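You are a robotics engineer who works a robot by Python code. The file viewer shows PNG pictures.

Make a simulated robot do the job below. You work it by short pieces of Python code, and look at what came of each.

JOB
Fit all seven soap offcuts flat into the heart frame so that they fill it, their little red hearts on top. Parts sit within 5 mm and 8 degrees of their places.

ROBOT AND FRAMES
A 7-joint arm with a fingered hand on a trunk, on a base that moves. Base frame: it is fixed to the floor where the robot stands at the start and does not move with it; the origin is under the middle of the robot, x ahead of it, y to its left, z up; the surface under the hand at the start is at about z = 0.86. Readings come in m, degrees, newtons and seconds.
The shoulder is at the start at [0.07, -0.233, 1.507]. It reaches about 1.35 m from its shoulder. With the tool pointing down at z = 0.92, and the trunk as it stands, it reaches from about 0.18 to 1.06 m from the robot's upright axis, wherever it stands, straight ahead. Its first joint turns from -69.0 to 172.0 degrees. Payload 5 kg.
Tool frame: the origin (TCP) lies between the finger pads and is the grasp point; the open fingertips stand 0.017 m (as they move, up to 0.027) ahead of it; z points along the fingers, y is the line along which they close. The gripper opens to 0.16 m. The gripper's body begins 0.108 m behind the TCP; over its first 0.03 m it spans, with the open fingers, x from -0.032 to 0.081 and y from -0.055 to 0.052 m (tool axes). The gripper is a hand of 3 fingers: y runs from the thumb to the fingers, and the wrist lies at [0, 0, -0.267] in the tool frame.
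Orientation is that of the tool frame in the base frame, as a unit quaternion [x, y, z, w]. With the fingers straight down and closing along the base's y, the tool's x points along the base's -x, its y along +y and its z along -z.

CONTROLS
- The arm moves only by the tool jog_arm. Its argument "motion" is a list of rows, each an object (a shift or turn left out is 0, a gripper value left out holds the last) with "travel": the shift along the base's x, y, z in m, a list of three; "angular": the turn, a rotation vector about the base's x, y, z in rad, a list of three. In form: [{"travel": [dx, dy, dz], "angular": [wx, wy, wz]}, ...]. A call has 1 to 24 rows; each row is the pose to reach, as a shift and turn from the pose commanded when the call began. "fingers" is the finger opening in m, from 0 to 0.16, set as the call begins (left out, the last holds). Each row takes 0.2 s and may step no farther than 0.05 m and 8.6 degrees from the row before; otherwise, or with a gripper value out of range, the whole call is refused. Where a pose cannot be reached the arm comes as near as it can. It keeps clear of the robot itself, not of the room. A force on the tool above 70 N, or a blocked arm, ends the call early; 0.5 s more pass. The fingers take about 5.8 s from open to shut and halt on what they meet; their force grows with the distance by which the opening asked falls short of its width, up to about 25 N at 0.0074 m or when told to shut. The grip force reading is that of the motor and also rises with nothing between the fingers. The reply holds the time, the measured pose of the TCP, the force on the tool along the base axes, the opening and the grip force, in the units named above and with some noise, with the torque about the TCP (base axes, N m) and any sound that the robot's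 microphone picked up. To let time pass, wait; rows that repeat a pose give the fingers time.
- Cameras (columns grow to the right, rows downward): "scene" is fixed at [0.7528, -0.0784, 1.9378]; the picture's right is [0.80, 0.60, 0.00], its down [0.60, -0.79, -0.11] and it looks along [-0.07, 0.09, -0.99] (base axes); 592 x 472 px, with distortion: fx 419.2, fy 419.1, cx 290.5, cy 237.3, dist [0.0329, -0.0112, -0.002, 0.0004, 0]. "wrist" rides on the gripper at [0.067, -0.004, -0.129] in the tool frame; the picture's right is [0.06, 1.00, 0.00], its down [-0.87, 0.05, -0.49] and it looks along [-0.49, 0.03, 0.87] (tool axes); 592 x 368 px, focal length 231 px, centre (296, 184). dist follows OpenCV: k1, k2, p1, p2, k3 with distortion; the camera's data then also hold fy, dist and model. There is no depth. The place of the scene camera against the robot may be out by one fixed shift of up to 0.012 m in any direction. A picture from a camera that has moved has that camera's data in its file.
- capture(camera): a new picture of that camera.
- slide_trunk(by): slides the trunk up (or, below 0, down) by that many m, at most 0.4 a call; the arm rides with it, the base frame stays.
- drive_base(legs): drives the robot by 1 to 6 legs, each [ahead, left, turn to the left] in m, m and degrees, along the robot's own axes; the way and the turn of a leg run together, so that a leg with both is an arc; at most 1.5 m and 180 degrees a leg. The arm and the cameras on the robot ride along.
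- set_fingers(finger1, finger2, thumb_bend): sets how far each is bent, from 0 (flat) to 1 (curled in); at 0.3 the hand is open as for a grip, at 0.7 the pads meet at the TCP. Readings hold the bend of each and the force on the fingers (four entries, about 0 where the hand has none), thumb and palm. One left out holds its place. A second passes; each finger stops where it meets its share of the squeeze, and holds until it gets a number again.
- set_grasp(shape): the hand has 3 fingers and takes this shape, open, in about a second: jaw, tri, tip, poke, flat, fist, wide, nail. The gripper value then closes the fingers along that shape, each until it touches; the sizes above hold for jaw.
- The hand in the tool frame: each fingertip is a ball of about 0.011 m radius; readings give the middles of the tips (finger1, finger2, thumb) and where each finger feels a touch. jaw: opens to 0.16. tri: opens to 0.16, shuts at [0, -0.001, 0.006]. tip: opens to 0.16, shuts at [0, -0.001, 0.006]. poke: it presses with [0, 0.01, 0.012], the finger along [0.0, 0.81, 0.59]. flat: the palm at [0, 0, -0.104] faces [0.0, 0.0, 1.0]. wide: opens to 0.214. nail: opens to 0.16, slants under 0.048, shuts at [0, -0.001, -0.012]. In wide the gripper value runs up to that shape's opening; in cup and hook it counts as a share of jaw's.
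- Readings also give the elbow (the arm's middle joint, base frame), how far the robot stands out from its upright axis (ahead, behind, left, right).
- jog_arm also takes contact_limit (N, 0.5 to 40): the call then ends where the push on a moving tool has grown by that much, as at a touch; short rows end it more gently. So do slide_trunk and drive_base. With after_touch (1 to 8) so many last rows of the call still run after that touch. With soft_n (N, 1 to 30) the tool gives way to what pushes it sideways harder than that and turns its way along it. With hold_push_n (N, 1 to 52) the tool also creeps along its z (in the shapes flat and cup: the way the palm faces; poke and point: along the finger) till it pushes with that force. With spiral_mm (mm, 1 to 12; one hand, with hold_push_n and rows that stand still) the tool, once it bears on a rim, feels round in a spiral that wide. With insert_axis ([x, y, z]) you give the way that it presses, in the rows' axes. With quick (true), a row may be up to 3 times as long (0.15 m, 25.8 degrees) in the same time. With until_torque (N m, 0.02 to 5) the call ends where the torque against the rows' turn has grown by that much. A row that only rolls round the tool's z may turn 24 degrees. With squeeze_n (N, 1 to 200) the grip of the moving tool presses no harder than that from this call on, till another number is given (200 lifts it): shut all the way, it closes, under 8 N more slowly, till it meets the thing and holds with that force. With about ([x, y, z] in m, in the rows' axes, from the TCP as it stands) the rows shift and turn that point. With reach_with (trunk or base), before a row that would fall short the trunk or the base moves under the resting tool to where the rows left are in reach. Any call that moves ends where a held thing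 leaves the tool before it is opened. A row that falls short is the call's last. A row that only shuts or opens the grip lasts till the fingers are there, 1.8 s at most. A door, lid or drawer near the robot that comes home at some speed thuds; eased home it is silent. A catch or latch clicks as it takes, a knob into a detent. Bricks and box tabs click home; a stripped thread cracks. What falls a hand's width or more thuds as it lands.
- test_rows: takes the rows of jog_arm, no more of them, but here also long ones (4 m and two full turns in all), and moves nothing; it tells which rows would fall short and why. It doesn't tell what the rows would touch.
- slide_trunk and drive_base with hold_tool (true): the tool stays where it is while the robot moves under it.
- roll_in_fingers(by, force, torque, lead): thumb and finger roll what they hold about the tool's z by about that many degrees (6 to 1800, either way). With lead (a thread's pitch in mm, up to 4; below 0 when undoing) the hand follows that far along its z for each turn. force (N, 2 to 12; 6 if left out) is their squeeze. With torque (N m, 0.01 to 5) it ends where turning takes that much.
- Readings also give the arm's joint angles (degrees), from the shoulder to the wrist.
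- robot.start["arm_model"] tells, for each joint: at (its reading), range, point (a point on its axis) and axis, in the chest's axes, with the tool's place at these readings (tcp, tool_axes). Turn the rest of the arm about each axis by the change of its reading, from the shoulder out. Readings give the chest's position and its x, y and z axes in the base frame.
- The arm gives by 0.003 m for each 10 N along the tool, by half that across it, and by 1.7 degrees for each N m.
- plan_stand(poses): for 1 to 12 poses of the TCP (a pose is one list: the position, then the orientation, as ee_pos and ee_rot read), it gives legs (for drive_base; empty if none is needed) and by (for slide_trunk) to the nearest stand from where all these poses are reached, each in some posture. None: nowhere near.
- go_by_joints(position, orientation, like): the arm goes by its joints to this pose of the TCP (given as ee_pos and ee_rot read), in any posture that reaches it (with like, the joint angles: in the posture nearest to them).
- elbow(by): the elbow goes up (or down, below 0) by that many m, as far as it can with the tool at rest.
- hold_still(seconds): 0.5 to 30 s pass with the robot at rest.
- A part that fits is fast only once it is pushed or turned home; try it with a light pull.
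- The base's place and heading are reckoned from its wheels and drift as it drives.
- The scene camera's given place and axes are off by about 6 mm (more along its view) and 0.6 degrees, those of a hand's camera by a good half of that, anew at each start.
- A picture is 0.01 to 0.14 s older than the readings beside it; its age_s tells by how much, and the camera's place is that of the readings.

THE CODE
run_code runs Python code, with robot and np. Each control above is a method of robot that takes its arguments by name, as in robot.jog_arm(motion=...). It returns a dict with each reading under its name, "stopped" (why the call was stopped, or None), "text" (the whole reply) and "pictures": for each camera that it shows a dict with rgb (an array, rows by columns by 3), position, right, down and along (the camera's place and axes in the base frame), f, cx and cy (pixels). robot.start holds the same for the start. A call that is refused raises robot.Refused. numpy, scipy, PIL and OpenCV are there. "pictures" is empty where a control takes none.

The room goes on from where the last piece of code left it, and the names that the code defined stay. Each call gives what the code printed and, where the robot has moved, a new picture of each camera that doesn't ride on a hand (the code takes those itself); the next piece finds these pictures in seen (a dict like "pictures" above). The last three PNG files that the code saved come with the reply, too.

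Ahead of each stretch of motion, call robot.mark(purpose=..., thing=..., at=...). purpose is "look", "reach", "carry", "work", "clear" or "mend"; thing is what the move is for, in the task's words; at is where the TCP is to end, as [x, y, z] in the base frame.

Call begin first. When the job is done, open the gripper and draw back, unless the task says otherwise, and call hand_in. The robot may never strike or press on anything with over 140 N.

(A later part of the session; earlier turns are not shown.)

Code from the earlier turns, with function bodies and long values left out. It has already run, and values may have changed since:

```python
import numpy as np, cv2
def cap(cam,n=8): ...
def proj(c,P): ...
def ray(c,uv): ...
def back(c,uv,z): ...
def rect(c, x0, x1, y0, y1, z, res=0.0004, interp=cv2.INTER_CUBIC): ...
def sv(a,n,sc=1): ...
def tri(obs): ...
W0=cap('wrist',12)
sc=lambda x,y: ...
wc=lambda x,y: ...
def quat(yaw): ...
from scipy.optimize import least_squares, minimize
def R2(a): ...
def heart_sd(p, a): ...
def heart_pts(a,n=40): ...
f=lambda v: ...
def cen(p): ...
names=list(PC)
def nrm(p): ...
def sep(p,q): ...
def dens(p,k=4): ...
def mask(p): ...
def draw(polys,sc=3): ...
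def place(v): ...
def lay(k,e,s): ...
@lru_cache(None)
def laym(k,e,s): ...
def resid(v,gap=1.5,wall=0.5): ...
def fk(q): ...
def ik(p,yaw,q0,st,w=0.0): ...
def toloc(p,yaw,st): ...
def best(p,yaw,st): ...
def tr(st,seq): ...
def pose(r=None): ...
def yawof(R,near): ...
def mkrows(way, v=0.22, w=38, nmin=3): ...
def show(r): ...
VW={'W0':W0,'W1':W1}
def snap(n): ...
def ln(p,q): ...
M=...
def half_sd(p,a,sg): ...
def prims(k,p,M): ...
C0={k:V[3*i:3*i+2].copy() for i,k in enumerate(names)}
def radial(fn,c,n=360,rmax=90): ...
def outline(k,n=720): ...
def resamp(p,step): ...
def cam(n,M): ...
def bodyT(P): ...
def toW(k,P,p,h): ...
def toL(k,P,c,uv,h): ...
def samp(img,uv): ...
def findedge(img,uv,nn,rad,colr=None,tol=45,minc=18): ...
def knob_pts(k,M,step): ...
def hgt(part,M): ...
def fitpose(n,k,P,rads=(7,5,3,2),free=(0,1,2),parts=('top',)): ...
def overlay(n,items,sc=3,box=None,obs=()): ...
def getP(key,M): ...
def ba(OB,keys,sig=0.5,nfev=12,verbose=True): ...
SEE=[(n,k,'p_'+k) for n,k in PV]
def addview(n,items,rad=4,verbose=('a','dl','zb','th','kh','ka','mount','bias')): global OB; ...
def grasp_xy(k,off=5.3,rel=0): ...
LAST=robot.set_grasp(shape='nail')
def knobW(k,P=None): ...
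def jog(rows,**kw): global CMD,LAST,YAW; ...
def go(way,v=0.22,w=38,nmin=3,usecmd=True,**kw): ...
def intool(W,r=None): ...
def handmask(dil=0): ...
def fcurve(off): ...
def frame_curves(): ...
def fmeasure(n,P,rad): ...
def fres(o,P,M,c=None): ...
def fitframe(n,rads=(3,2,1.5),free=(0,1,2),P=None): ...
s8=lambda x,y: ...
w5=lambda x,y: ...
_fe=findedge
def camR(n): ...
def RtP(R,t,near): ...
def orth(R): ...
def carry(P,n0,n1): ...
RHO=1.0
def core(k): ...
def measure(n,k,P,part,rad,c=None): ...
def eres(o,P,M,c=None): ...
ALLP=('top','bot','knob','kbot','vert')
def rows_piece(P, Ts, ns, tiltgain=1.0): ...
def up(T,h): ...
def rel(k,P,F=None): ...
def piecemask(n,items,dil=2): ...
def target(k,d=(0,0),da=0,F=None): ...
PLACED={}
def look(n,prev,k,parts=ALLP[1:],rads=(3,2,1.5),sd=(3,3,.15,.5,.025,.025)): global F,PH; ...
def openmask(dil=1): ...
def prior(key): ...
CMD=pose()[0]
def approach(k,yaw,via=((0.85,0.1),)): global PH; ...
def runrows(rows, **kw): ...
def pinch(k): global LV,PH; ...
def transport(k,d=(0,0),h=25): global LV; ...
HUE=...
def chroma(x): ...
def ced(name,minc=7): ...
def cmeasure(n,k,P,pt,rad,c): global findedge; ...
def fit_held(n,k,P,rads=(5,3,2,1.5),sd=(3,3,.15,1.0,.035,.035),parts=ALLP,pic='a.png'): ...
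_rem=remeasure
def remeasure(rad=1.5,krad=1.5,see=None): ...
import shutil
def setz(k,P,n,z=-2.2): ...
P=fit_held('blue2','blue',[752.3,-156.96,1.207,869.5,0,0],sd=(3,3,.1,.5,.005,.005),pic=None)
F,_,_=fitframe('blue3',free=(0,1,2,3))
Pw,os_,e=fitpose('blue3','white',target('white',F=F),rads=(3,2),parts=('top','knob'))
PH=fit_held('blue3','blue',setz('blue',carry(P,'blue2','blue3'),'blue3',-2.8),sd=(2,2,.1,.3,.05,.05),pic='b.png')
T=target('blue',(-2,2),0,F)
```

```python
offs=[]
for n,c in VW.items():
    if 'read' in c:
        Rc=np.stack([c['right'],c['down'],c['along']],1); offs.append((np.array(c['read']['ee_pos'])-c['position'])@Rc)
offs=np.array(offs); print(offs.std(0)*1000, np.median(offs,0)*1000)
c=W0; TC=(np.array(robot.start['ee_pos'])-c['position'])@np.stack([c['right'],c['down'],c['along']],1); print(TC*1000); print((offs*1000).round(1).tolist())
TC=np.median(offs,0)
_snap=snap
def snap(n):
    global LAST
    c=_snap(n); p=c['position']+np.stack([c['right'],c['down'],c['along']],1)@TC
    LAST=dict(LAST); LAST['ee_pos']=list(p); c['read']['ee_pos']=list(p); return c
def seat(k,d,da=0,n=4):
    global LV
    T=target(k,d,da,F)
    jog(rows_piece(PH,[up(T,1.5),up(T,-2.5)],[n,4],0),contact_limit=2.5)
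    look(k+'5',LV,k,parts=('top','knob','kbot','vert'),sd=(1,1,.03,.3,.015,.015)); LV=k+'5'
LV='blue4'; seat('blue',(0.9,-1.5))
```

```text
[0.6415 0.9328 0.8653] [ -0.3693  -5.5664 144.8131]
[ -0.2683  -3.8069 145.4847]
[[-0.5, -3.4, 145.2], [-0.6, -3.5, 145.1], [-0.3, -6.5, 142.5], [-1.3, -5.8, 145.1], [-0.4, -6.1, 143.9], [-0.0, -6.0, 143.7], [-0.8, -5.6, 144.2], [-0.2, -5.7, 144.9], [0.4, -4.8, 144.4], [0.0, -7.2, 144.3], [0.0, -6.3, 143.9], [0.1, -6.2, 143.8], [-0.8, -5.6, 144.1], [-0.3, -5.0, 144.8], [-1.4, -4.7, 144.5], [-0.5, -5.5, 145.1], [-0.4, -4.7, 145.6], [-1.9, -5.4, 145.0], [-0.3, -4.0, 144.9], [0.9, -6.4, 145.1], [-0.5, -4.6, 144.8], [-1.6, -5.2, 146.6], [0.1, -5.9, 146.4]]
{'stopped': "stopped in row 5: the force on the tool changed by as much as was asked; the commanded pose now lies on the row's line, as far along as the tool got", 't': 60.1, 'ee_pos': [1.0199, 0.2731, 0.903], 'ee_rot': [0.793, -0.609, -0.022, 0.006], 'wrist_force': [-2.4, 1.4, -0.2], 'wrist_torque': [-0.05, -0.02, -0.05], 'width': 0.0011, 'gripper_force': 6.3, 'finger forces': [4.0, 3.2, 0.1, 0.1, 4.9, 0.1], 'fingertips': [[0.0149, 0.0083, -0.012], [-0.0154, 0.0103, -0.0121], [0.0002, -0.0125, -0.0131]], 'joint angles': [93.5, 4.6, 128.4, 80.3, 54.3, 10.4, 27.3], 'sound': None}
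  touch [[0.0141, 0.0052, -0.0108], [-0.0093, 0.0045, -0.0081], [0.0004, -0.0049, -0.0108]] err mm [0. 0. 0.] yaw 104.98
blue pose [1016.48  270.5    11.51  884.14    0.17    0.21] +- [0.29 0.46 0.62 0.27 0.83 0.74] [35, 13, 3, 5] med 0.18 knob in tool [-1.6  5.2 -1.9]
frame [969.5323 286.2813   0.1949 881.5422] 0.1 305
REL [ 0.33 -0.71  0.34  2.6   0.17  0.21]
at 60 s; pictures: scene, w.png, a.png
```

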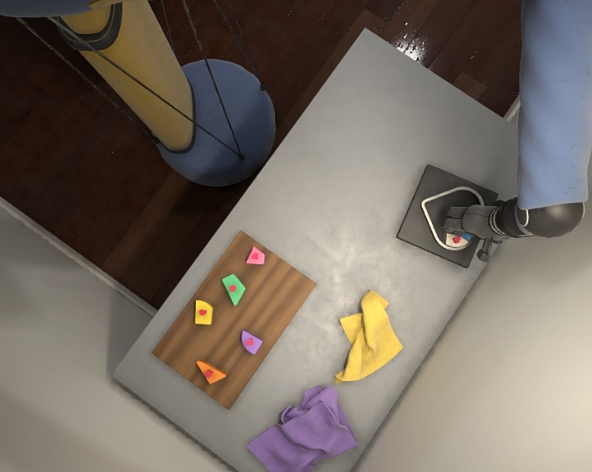

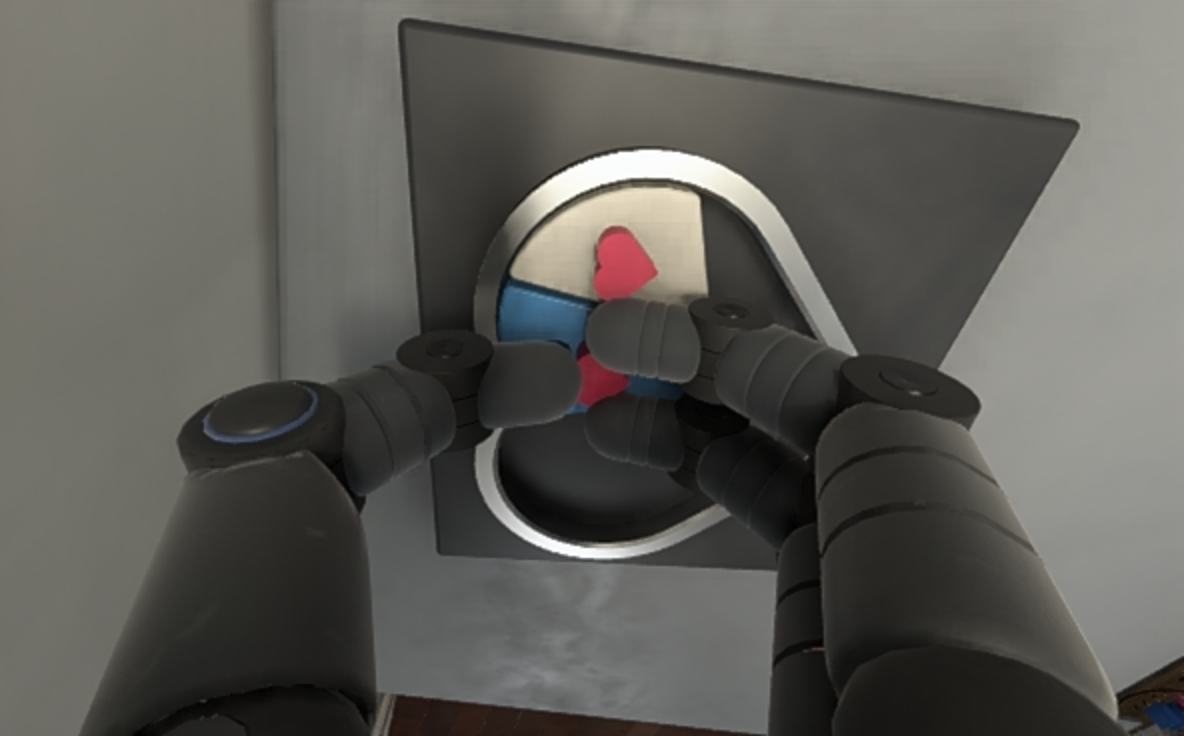

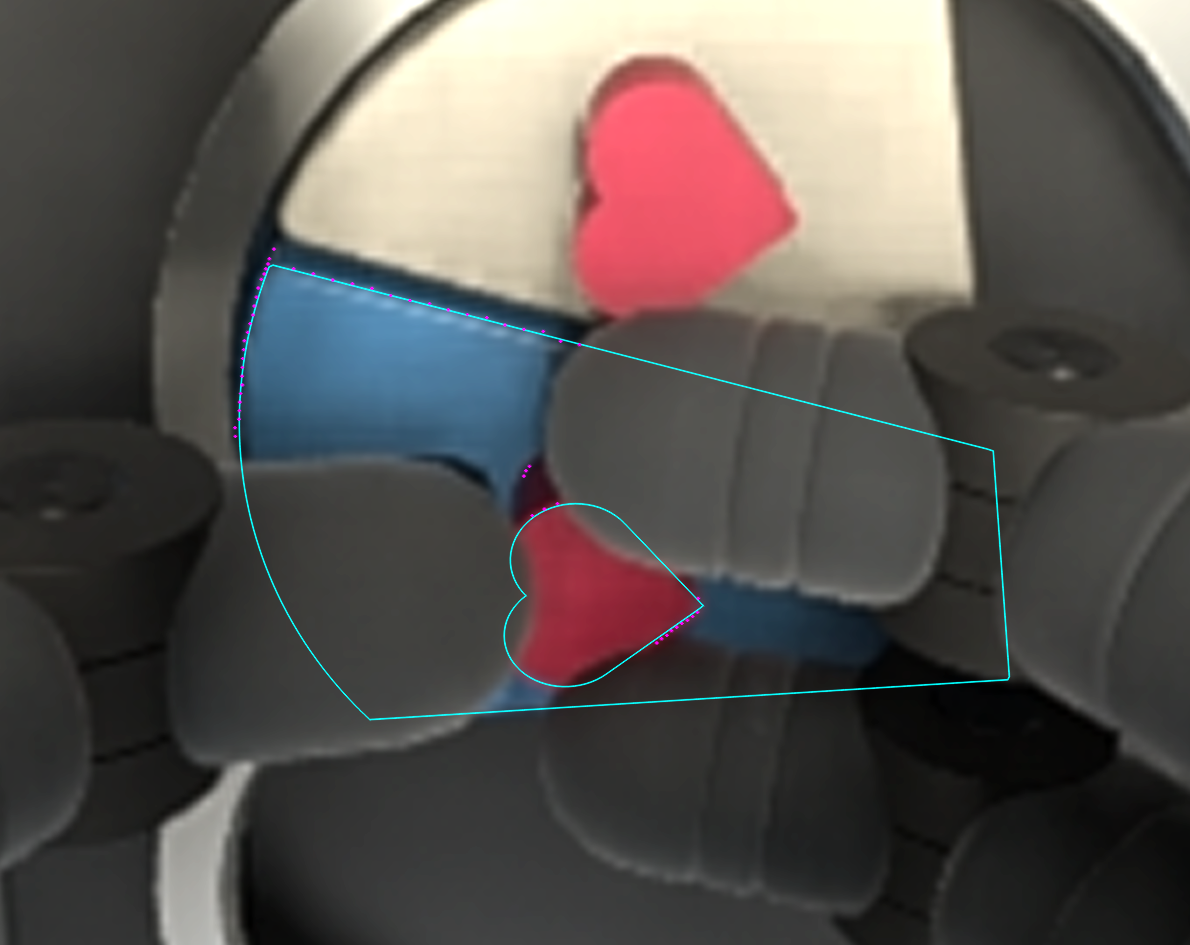

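```python
def release(k,w=0.012):
    global F,CMD
    p=pose()[0]; robot.mark(purpose='clear',thing=k+' soap offcut',at=[float(p[0]),float(p[1]),0.945])
    jog([{'travel':[0,0,z]} for z in (0,0.0005,0.004,0.012)],fingers=w)
    h=0.945-pose()[0][2]
    jog([{'travel':[0,0,h*f]} for f in (.25,.7,1)],fingers=0.018)
    n=k+'6'; c=snap(n); c['mask']=openmask(); PLACED[k]=rel(k,PH,F)[:3]; CMD=pose()[0]
    survey(n)
def survey(n):
    global F
    c=VW[n]; c['fmask']=piecemask(n,[(q,target(q,v[:2],v[2])) for q,v in PLACED.items()],2)|cv2.dilate(c['mask'],np.ones((3,3),np.uint8))
    F,oo,e=fitframe(n,free=(0,1,2,3)); print('frame',F[:4],round(e,2),sum(len(o['uv']) for o in oo)); items=[('frame',F)]
    for q,v in PLACED.items():
        T=target(q,v[:2],v[2],F)
        P=fitpose(n,q,T,rads=(3,2),parts=('top','knob'))[0] if q=='white' else fit_held(n,q,T,rads=(3,2,1.5),sd=(1.5,1.5,.03,.3,.003,.003),parts=('top','knob','kbot'),pic=None)
        print('   ==>',q,rel(q,P,F)); PLACED[q]=rel(q,P,F)[:3]; items.append((q,P))
    u=proj(cam(n,M),toW('frame',F,fcurve(12),11)); box=(max(0,int(u[:,0].min())),min(592,int(u[:,0].max())),max(0,int(u[:,1].min())),min(368,int(u[:,1].max())+8))
    sv(overlay(n,items,6,box)*1.2,'a.png')
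release('blue')
```

```text
{'stopped': None, 't': 62.4, 'ee_pos': [1.0212, 0.2726, 0.9143], 'ee_rot': [0.794, -0.608, -0.022, 0.006], 'wrist_force': [-0.9, -0.2, 0.6], 'wrist_torque': [0.01, 0.01, 0.0], 'width': 0.0109, 'gripper_force': 0.1, 'finger forces': [0.0, 0.0, 0.1, 0.0, 0.0, 0.0], 'fingertips': [[0.0154, 0.0155, -0.0124], [-0.0161, 0.0164, -0.0106], [-0.0002, -0.0169, -0.0125]], 'joint angles': [94.3, 4.3, 127.9, 81.0, 54.8, 10.6, 26.9], 'sound': None}
  touch None err mm [ 1.3 -0.5 -0.7] yaw 105.14
{'stopped': None, 't': 63.6, 'ee_pos': [1.0221, 0.273, 0.9452], 'ee_rot': [0.794, -0.608, -0.022, 0.006], 'wrist_force': [0.7, 1.2, -0.4], 'wrist_torque': [-0.01, 0.0, 0.0], 'width': 0.0161, 'gripper_force': 0.0, 'finger forces': [0.1, 0.1, 0.0, 0.1, 0.1, 0.0], 'fingertips': [[0.0147, 0.0184, -0.012], [-0.0149, 0.0187, -0.0108], [0.0, -0.0215, -0.0127]], 'joint angles': [96.4, 3.6, 126.5, 82.9, 56.1, 11.5, 26.3], 'sound': None}
  touch None err mm [ 2.2 -0.1 -0.5] yaw 105.14
frame [969.8541 286.5136   0.1977 883.2057] 0.09 242
   ==> white [ 0.76 -0.94  0.04  0.    0.    0.  ]
blue pose [1017.24  271.1    12.73  883.16    0.07    0.08] +- [0.1  0.15 0.4  0.25 0.16 0.17] [87, 45, 9] med 0.15 knob in tool [-1.2  3.5 42.5]
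   ==> blue [ 0.76 -0.56  1.4  -0.05  0.07  0.08]
at 64 s; pictures: scene, w.png, a.png
```

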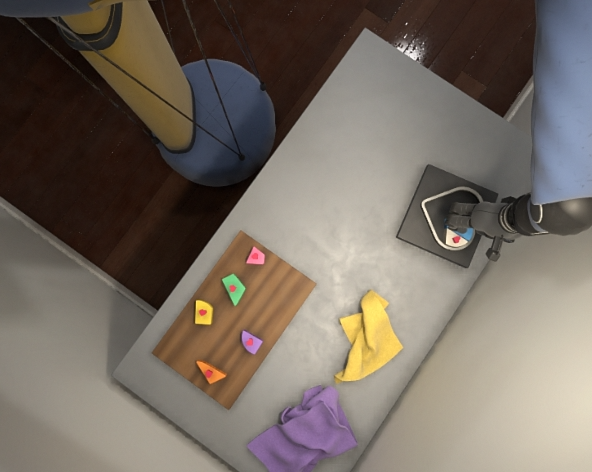

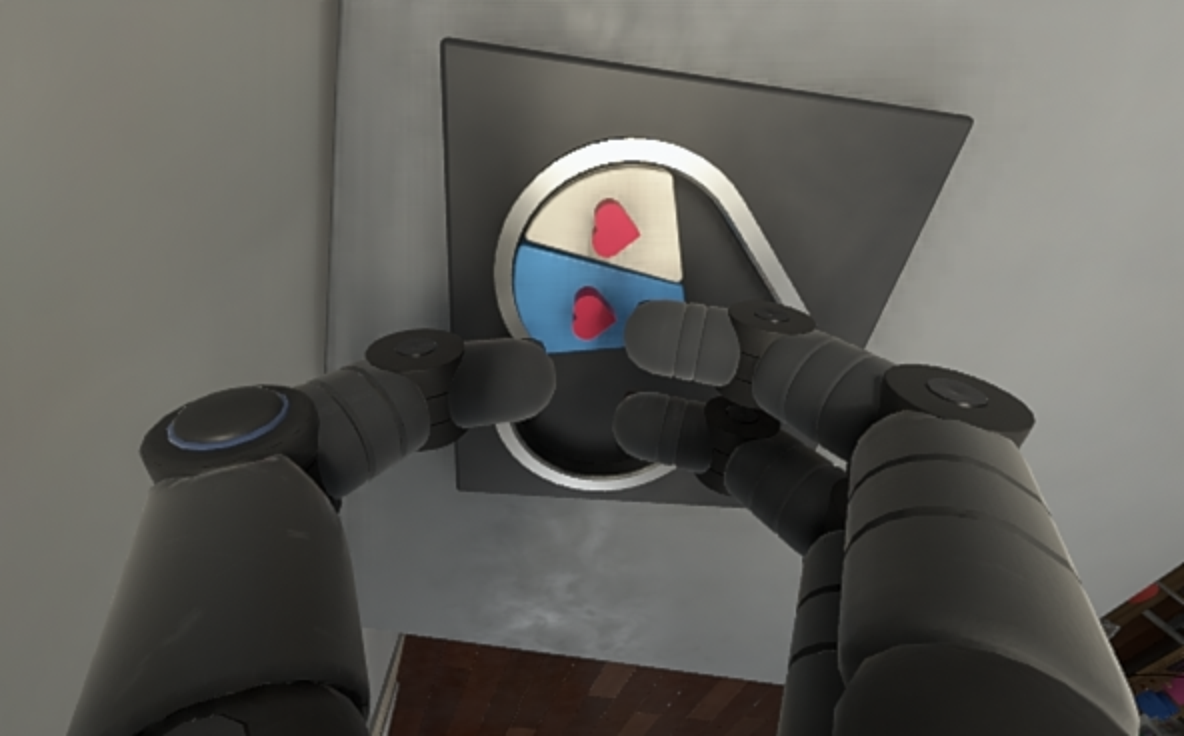

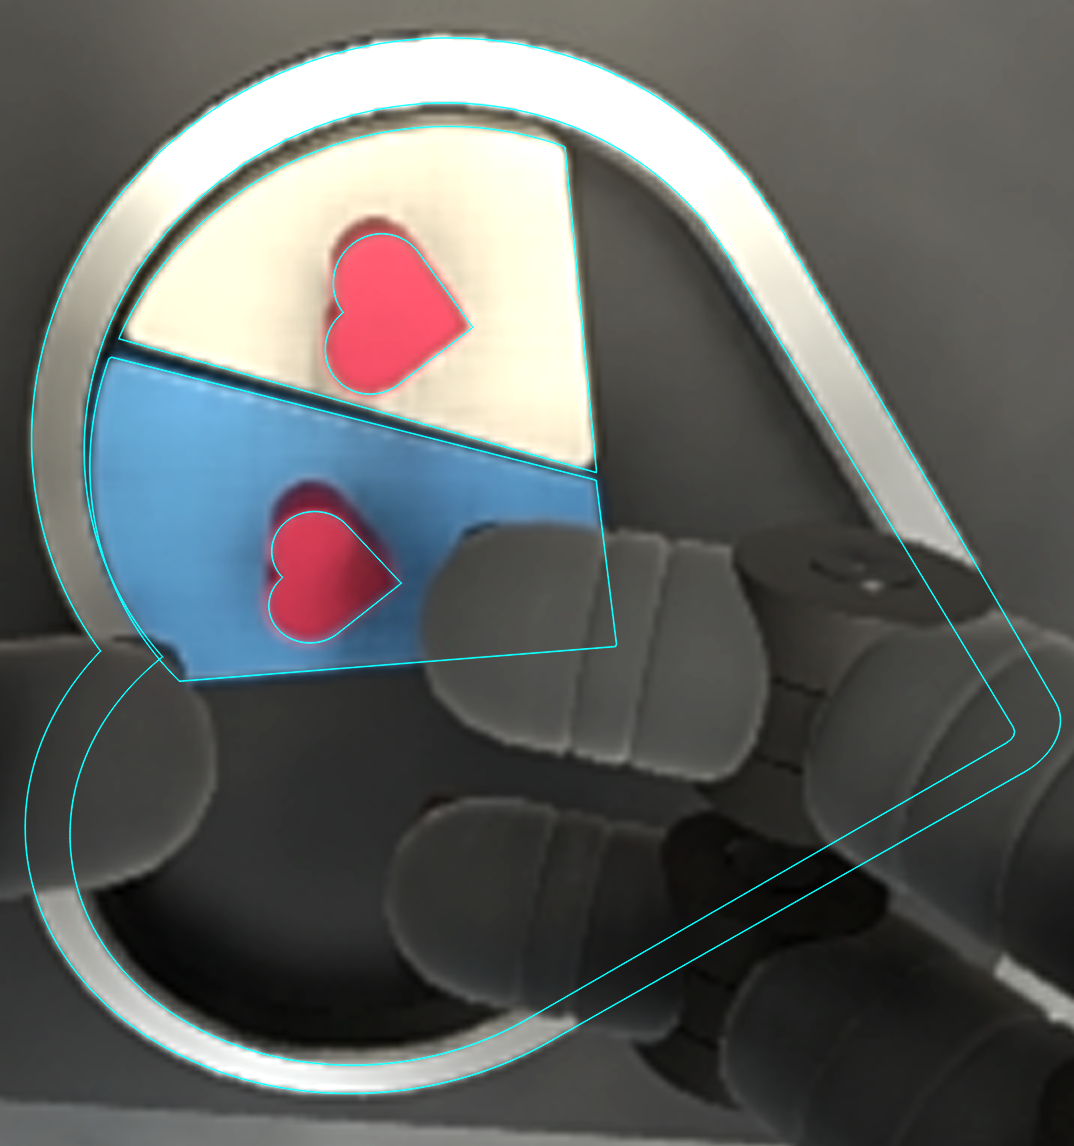

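```python
approach('orange',-39)
PH=fit_held('orange0','orange',getP('p_orange',M),sd=(3,3,.1,.8,.004,.004))
```

```text
{'stopped': None, 't': 68.3, 'ee_pos': [0.7116, -0.3814, 0.9036], 'ee_rot': [0.331, 0.944, -0.003, -0.003], 'wrist_force': [0.9, 0.0, 0.1], 'wrist_torque': [0.0, 0.0, 0.0], 'width': 0.0161, 'gripper_force': 0.0, 'finger forces': [0.0, 0.0, 0.0, 0.0, 0.0, 0.1], 'fingertips': [[0.0147, 0.0184, -0.012], [-0.0149, 0.0187, -0.0108], [0.0, -0.0215, -0.0127]], 'joint angles': [107.5, 59.4, 119.9, 94.1, 44.2, 5.8, 104.0], 'sound': None}
  touch None err mm [-1.7  1.3  0.6] yaw -38.64
[ 720.8813 -377.1908   -2.2481] [ 720.1669 -376.7869   -2.2451] 0.2033796620813106 knob in tool [-4.2678  7.2012 15.5359]
orange pose [ 721.32 -377.01 -129.23  869.39    0.1     0.02] +- [0.3  0.22 0.35 0.57 0.21 0.23] [16, 14, 41, 21, 1] med 0.07 knob in tool [-4.5  7.6 15.2]
at 68 s; pictures: scene, w.png, a.png
```

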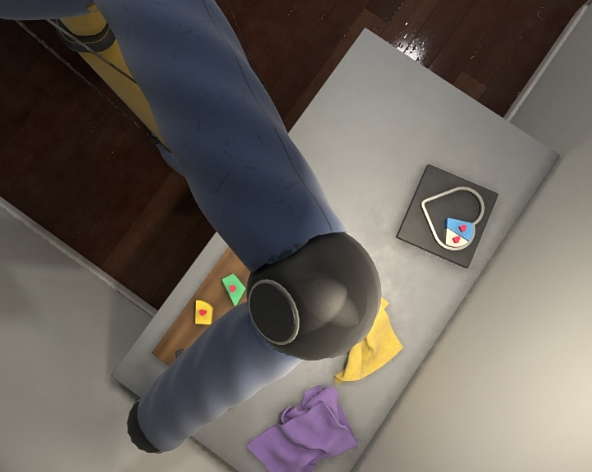

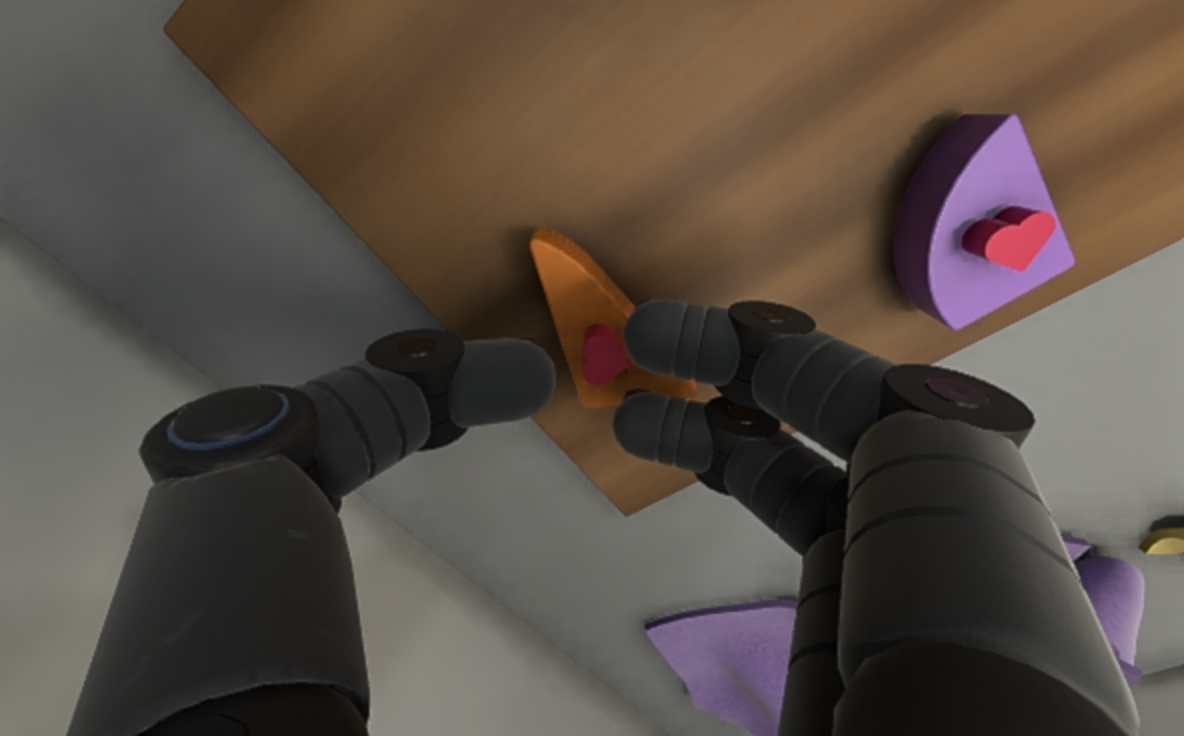

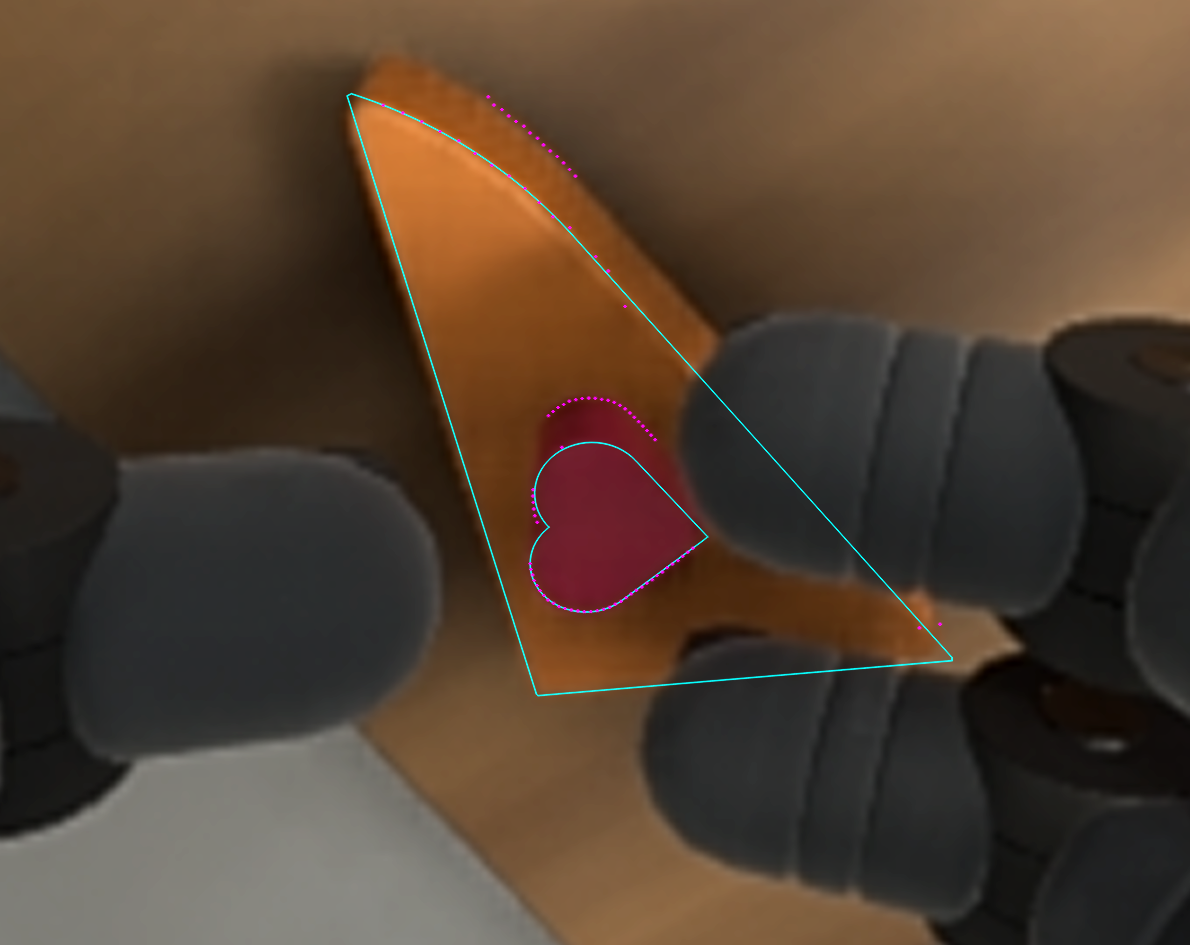

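```python
print(VW['orange0']['read']['ee_pos'],CMD)
HUE['orange']=(225,95,-10)
pinch('orange')
```

```text
[np.float64(0.710283373712), np.float64(-0.38102904596999987), np.float64(0.9038923032419995)] [ 0.7133 -0.3827  0.903 ]
orange pose [ 720.96 -376.89 -128.78  869.87    0.13    0.1 ] +- [0.18 0.12 0.18 0.35 0.18 0.21] [79, 48, 41, 21, 8] med 0.13 knob in tool [-4.2  7.5 14.7]
trim [ 3.7226 -1.6308] 0.01625085352894773
{'stopped': "stopped in row 10: the force on the tool changed by as much as was asked; the commanded pose now lies on the row's line, as far along as the tool got", 't': 70.8, 'ee_pos': [0.7177, -0.3837, 0.8871], 'ee_rot': [0.331, 0.944, -0.002, -0.003], 'wrist_force': [-0.3, 0.4, 0.7], 'wrist_torque': [-0.02, -0.02, 0.02], 'width': 0.0179, 'gripper_force': 0.0, 'finger forces': [0.0, 0.3, 0.1, 0.0, 0.1, 0.1], 'fingertips': [[0.0147, 0.0184, -0.012], [-0.0152, 0.0186, -0.0122], [0.0, -0.0215, -0.0127]], 'joint angles': [106.4, 60.6, 122.5, 92.3, 42.5, 6.1, 104.2], 'sound': None}
  touch None err mm [0. 0. 0.] yaw -38.64
orange pose [ 721.08 -377.65 -129.24  868.7     0.11    0.07] +- [0.14 0.11 0.16 0.26 0.17 0.21] [88, 53, 60, 18, 8] med 0.17 knob in tool [ 1.   5.8 -1.5]
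{'stopped': None, 't': 72.9, 'ee_pos': [0.7166, -0.3829, 0.8865], 'ee_rot': [0.331, 0.944, -0.002, -0.003], 'wrist_force': [-0.6, 1.1, 2.4], 'wrist_torque': [0.05, 0.01, -0.04], 'width': 0.003, 'gripper_force': 5.9, 'finger forces': [5.1, 0.5, 0.0, 0.1, 4.2, 0.1], 'fingertips': [[0.0149, 0.0134, -0.012], [-0.0149, 0.0092, -0.0127], [0.0, -0.0133, -0.0146]], 'joint angles': [106.4, 60.7, 122.7, 92.2, 42.4, 6.2, 104.2], 'sound': None}
  touch [[0.0101, 0.0081, -0.0037], [-0.0092, 0.0056, -0.0078], [-0.0006, -0.0039, -0.0121]] err mm [0. 0. 0.] yaw -38.64
orange pose [ 720.95 -377.44 -126.01  869.33   -0.15   -0.07] +- [0.24 0.2  0.35 0.48 0.33 0.5 ] [30, 47, 8, 6, 8] med 0.1 knob in tool [ 0.7  5.8 -2.7]
at 73 s; pictures: scene, w.png, a.png
```

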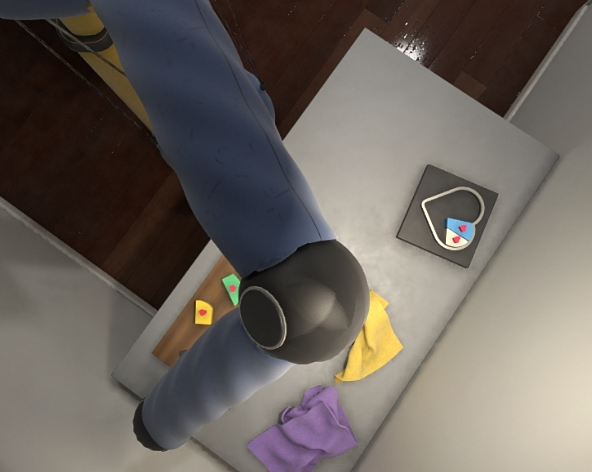

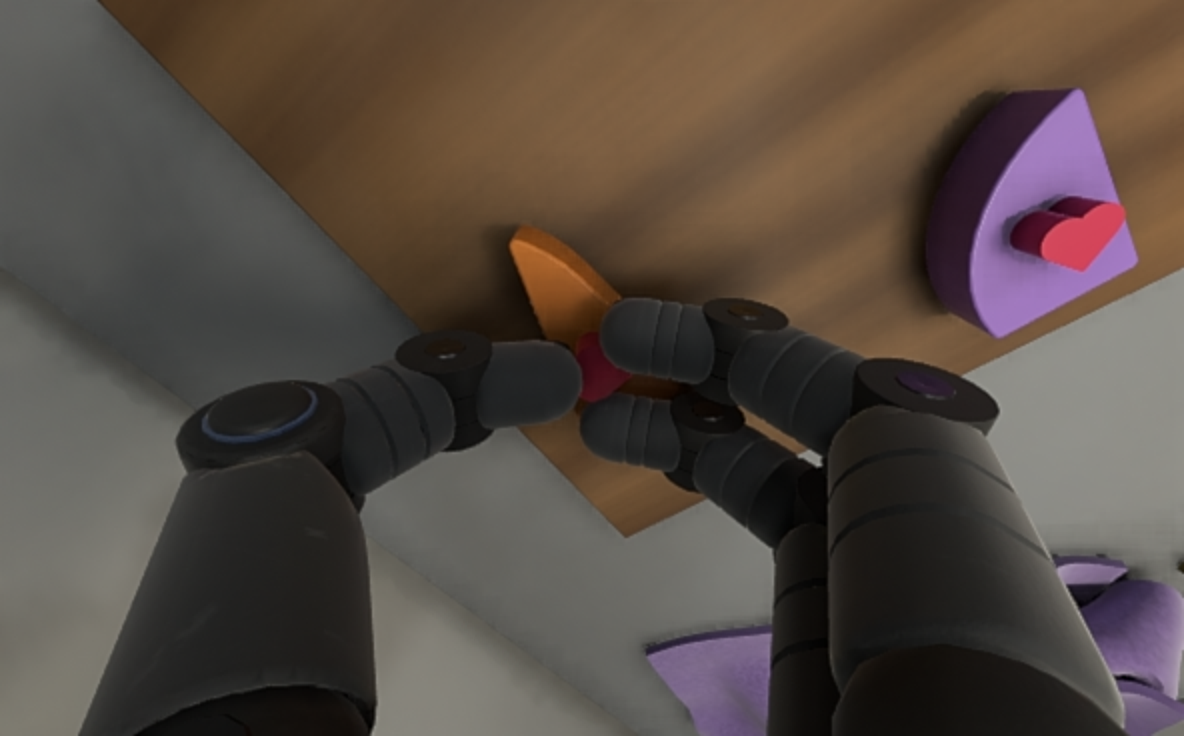

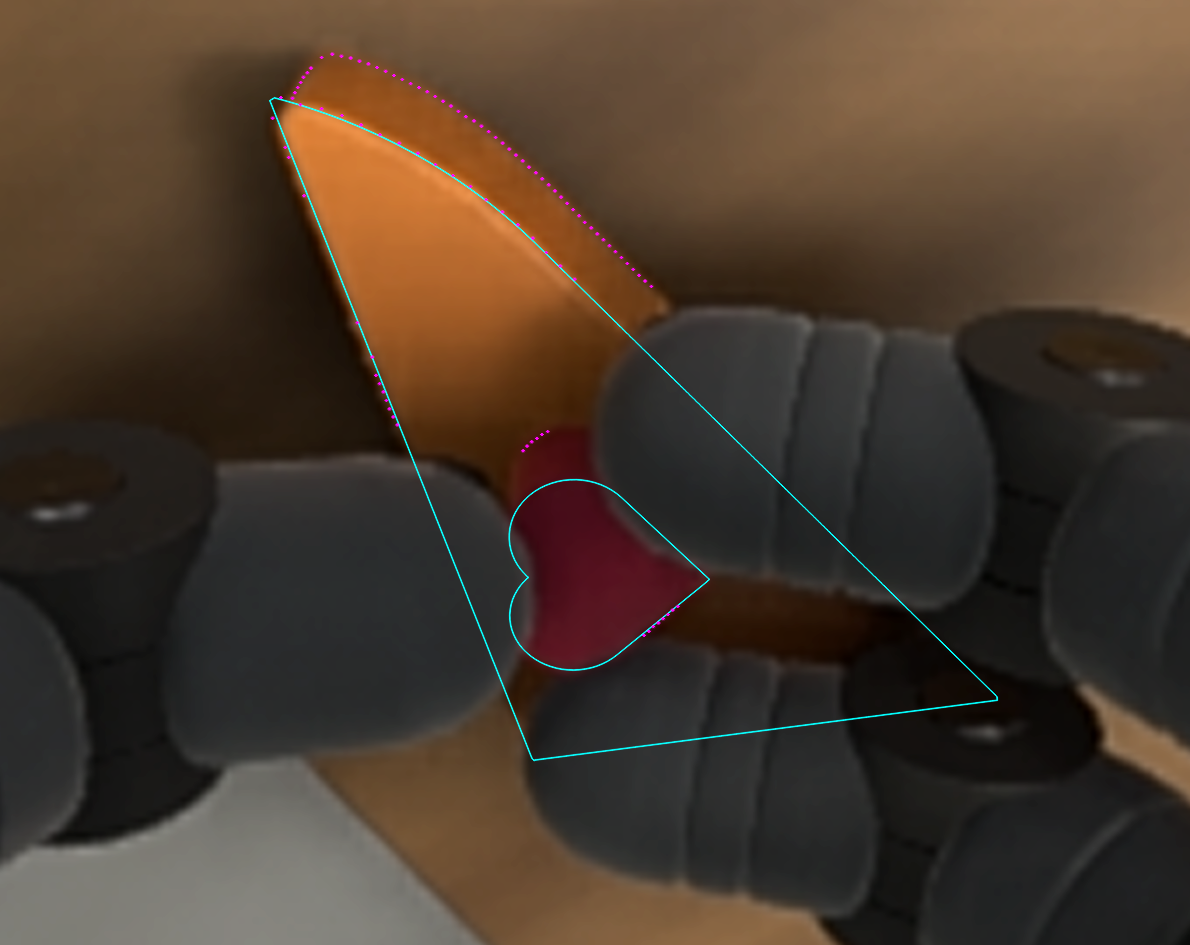

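```python
HUE['orange']=(225,120,40)
transport('orange',(-3,5))
```

```text
{'stopped': None, 't': 78.2, 'ee_pos': [0.9753, 0.2544, 0.9249], 'ee_rot': [0.757, -0.653, -0.001, 0.0], 'wrist_force': [0.1, 0.4, -0.6], 'wrist_torque': [0.0, 0.0, -0.01], 'width': 0.0012, 'gripper_force': 4.5, 'finger forces': [3.8, 0.9, 0.0, 0.1, 4.0, 0.0], 'fingertips': [[0.0149, 0.0118, -0.0109], [-0.0156, 0.006, -0.0135], [0.0003, -0.014, -0.0128]], 'joint angles': [96.9, 1.2, 128.5, 91.9, 51.1, 5.3, 27.6], 'sound': None}
  touch [[0.0091, 0.0044, -0.0058], [-0.0074, 0.0026, -0.0107], [-0.0005, -0.0045, -0.009]] err mm [ 1.9 -2.  -0.7] yaw 98.44
orange pose [966.79 254.11  13.72 906.88   1.98   0.16] +- [0.28 0.19 0.3  0.52 0.45 0.85] [49, 49, 15, 10, 8] med 0.12 knob in tool [ 0.8  4.9 -2.2]
frame [969.4302 287.2756   0.1967 882.6149] 0.08 261
REL [-0.08  3.04  2.45 24.26  1.98  0.16]
at 78 s; pictures: scene, w.png, a.png
```

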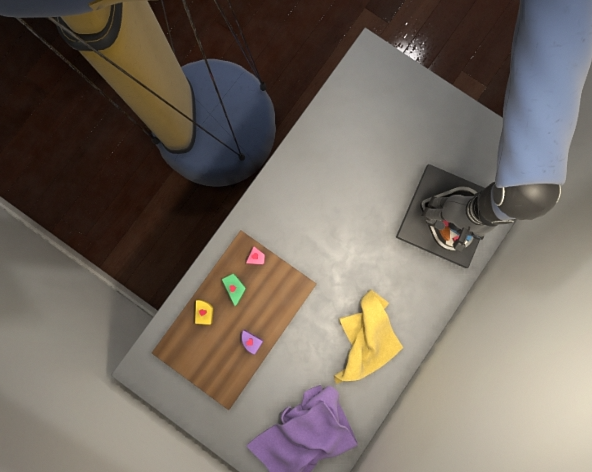

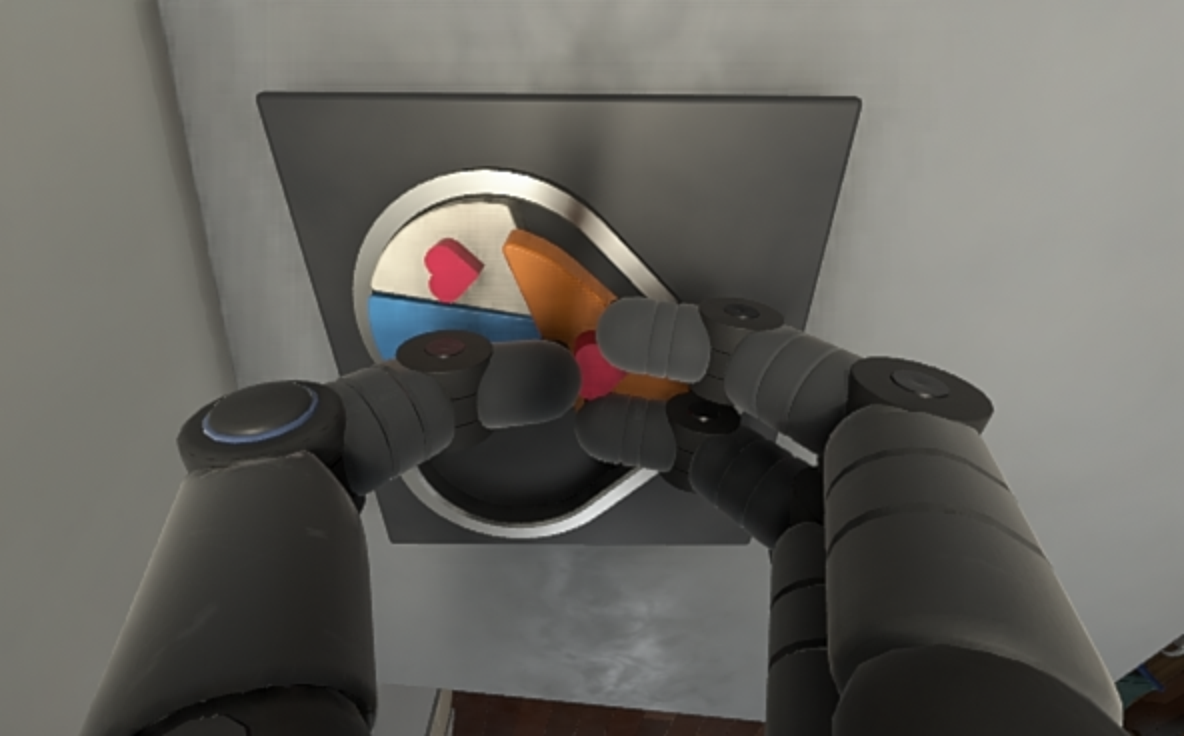

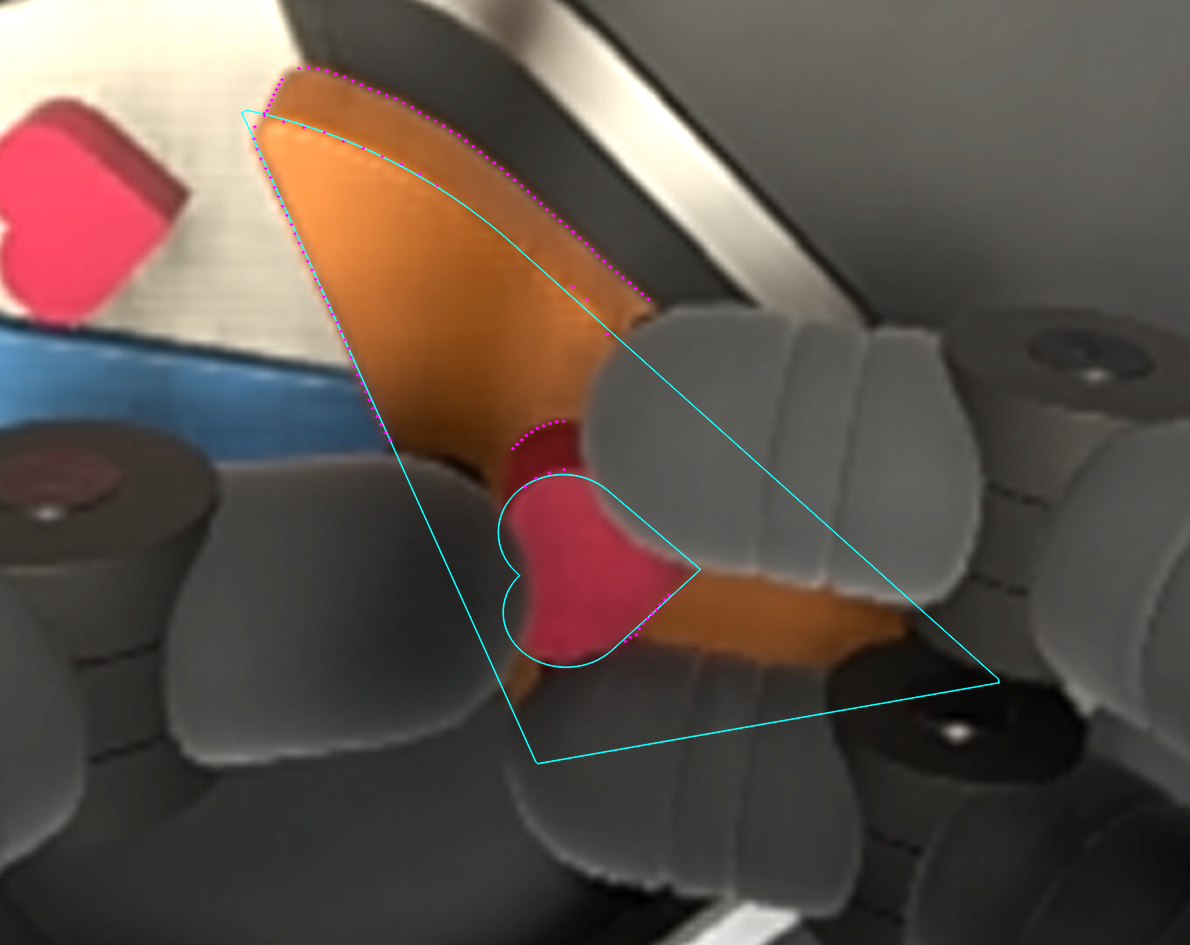

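```python
WALL=0.65
def gaps(k,v,others=None):
    q=resamp(core(k),1.0); q=(q-C0[k])@R2(np.radians(v[2])).T+C0[k]+v[:2]
    o={'wall':WALL-RHO-heart_sd(q,M['a'][0]).max()}
    for j,w in (PLACED if others is None else others).items():
        if j!=k:
            g_=prims(j,(q-C0[j]-w[:2])@R2(np.radians(w[2]))+C0[j],M).max(0).min()-RHO
            if g_<9: o[j]=g_
    return {j:round(float(x),2) for j,x in o.items()}
for v in [(-2,4.5,0),(1,-1.5,0),(1.5,-2.3,0)]: print(v,gaps('orange',np.array(v)))
def enter(k,d,da=0,h=6):
    global LV
    T=target(k,d,da,F)
    jog(rows_piece(PH,[up(T,22.5),up(T,17),up(T,h)],[3,2,3]))
    look(k+'4',LV,k,parts=('top','knob','kbot','vert'),sd=(1,1,.03,.3,.015,.015)); LV=k+'4'
enter('orange',(-2,4.5))
```

```text
(-2, 4.5, 0) {'wall': 3.09, 'white': 2.26, 'blue': 1.73}
(1, -1.5, 0) {'wall': 0.15, 'white': 1.27, 'blue': 0.83}
(1.5, -2.3, 0) {'wall': -0.5, 'white': 1.04, 'blue': 0.62}
{'stopped': None, 't': 80.1, 'ee_pos': [0.9712, 0.2589, 0.9061], 'ee_rot': [0.744, -0.668, 0.01, 0.014], 'wrist_force': [-0.4, 0.2, -0.7], 'wrist_torque': [0.01, -0.02, -0.01], 'width': 0.0013, 'gripper_force': 4.1, 'finger forces': [3.8, 0.8, 0.0, 0.0, 4.0, 0.0], 'fingertips': [[0.0151, 0.0123, -0.0126], [-0.0143, 0.008, -0.0132], [0.0, -0.0135, -0.0134]], 'joint angles': [95.4, 0.3, 129.2, 90.9, 49.0, 5.8, 31.5], 'sound': None}
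  touch [[0.0092, 0.0047, -0.0059], [-0.0071, 0.0023, -0.0105], [0.0009, -0.005, -0.0098]] err mm [ 0.   1.1 -1.3] yaw 96.15
orange pose [963.24 257.66  11.96 888.71   0.21  -0.23] +- [0.28 0.33 0.4  0.27 0.71 0.66] [56, 16, 10, 8] med 0.12 knob in tool [ 1.   5.1 -2.3]
frame [969.0241 287.7543   0.1945 882.6849] 0.08 301
REL [-2.49  6.64  0.81  6.02  0.21 -0.23]
at 80 s; pictures: scene, w.png, a.png
```

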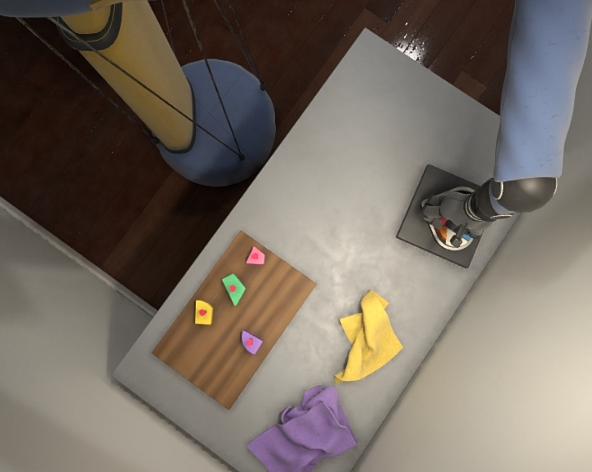

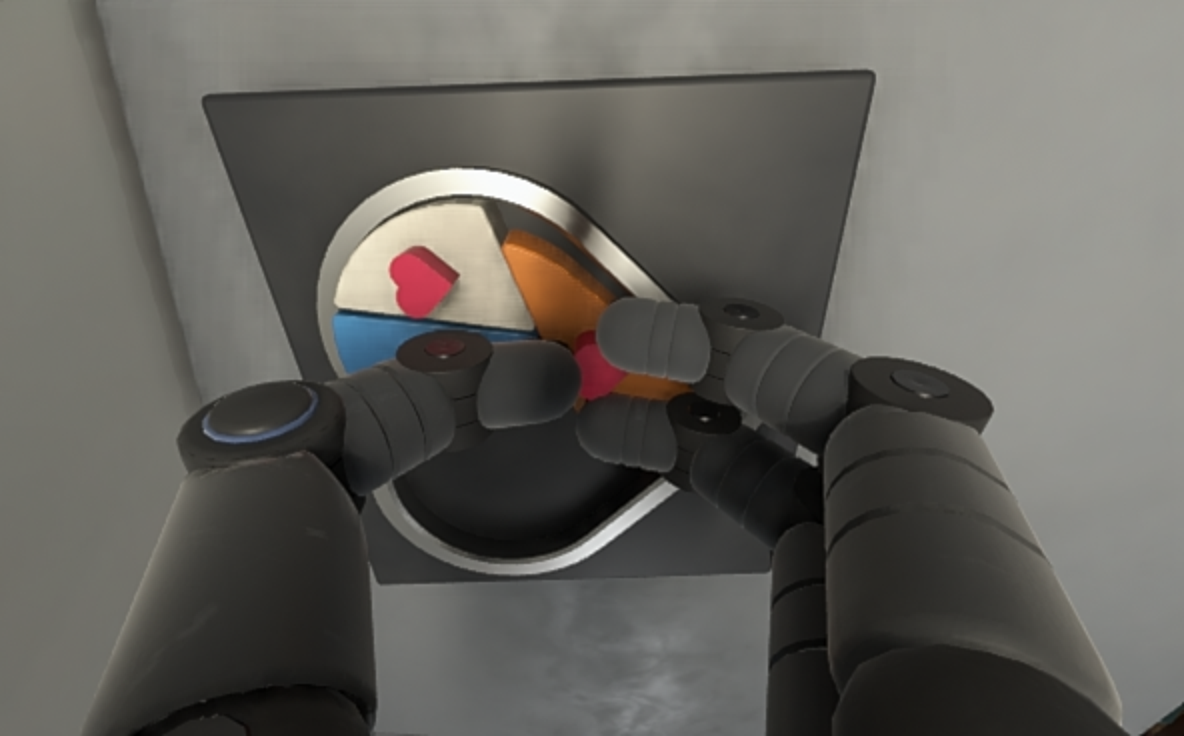

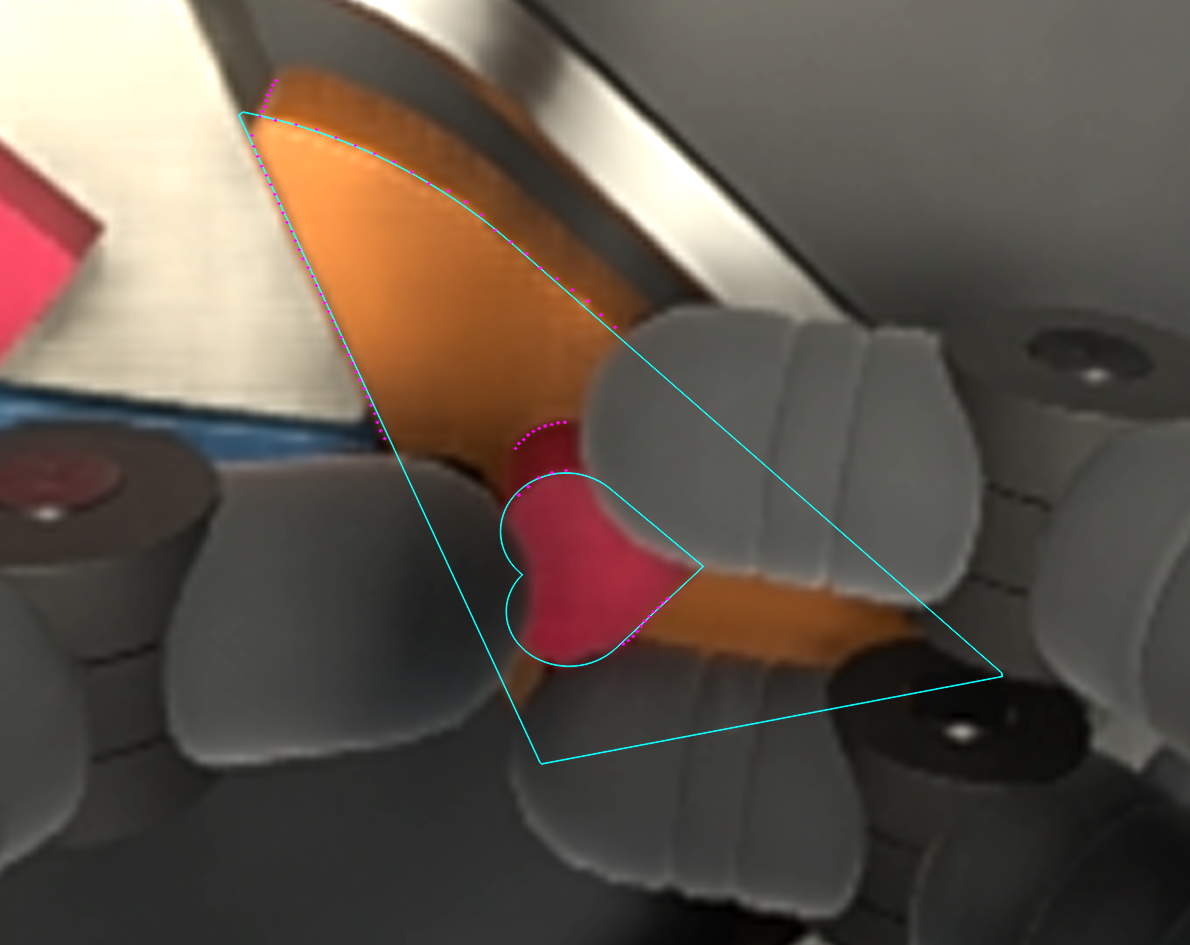

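```python
seat('orange',(1,-1.5))
```

```text
{'stopped': "stopped in row 6: the force on the tool changed by as much as was asked; the commanded pose now lies on the row's line, as far along as the tool got", 't': 81.9, 'ee_pos': [0.9762, 0.2508, 0.9019], 'ee_rot': [0.739, -0.673, 0.01, 0.014], 'wrist_force': [-1.2, 1.4, 1.5], 'wrist_torque': [0.02, -0.09, 0.06], 'width': 0.0012, 'gripper_force': 5.6, 'finger forces': [4.0, 1.0, 0.0, 0.0, 6.8, 0.0], 'fingertips': [[0.0151, 0.0123, -0.0126], [-0.0143, 0.008, -0.0132], [0.0, -0.0135, -0.0134]], 'joint angles': [94.9, 1.3, 129.2, 89.9, 49.1, 6.1, 32.2], 'sound': None}
  touch [[0.009, 0.0053, -0.0063], [-0.0072, 0.0029, -0.0114], [0.0015, -0.006, -0.0097]] err mm [0. 0. 0.] yaw 95.35
orange pose [969.37 247.91  12.26 885.07   0.59  -0.59] +- [0.3  0.35 0.39 0.27 0.76 0.71] [55, 15, 10, 4] med 0.13 knob in tool [ 1.   5.1 -2.4]
frame [970.3225 285.5749   0.1963 883.1367] 0.09 291
REL [ 0.71 -1.7   1.01  1.93  0.59 -0.59]
at 82 s; pictures: scene, w.png, a.png
```

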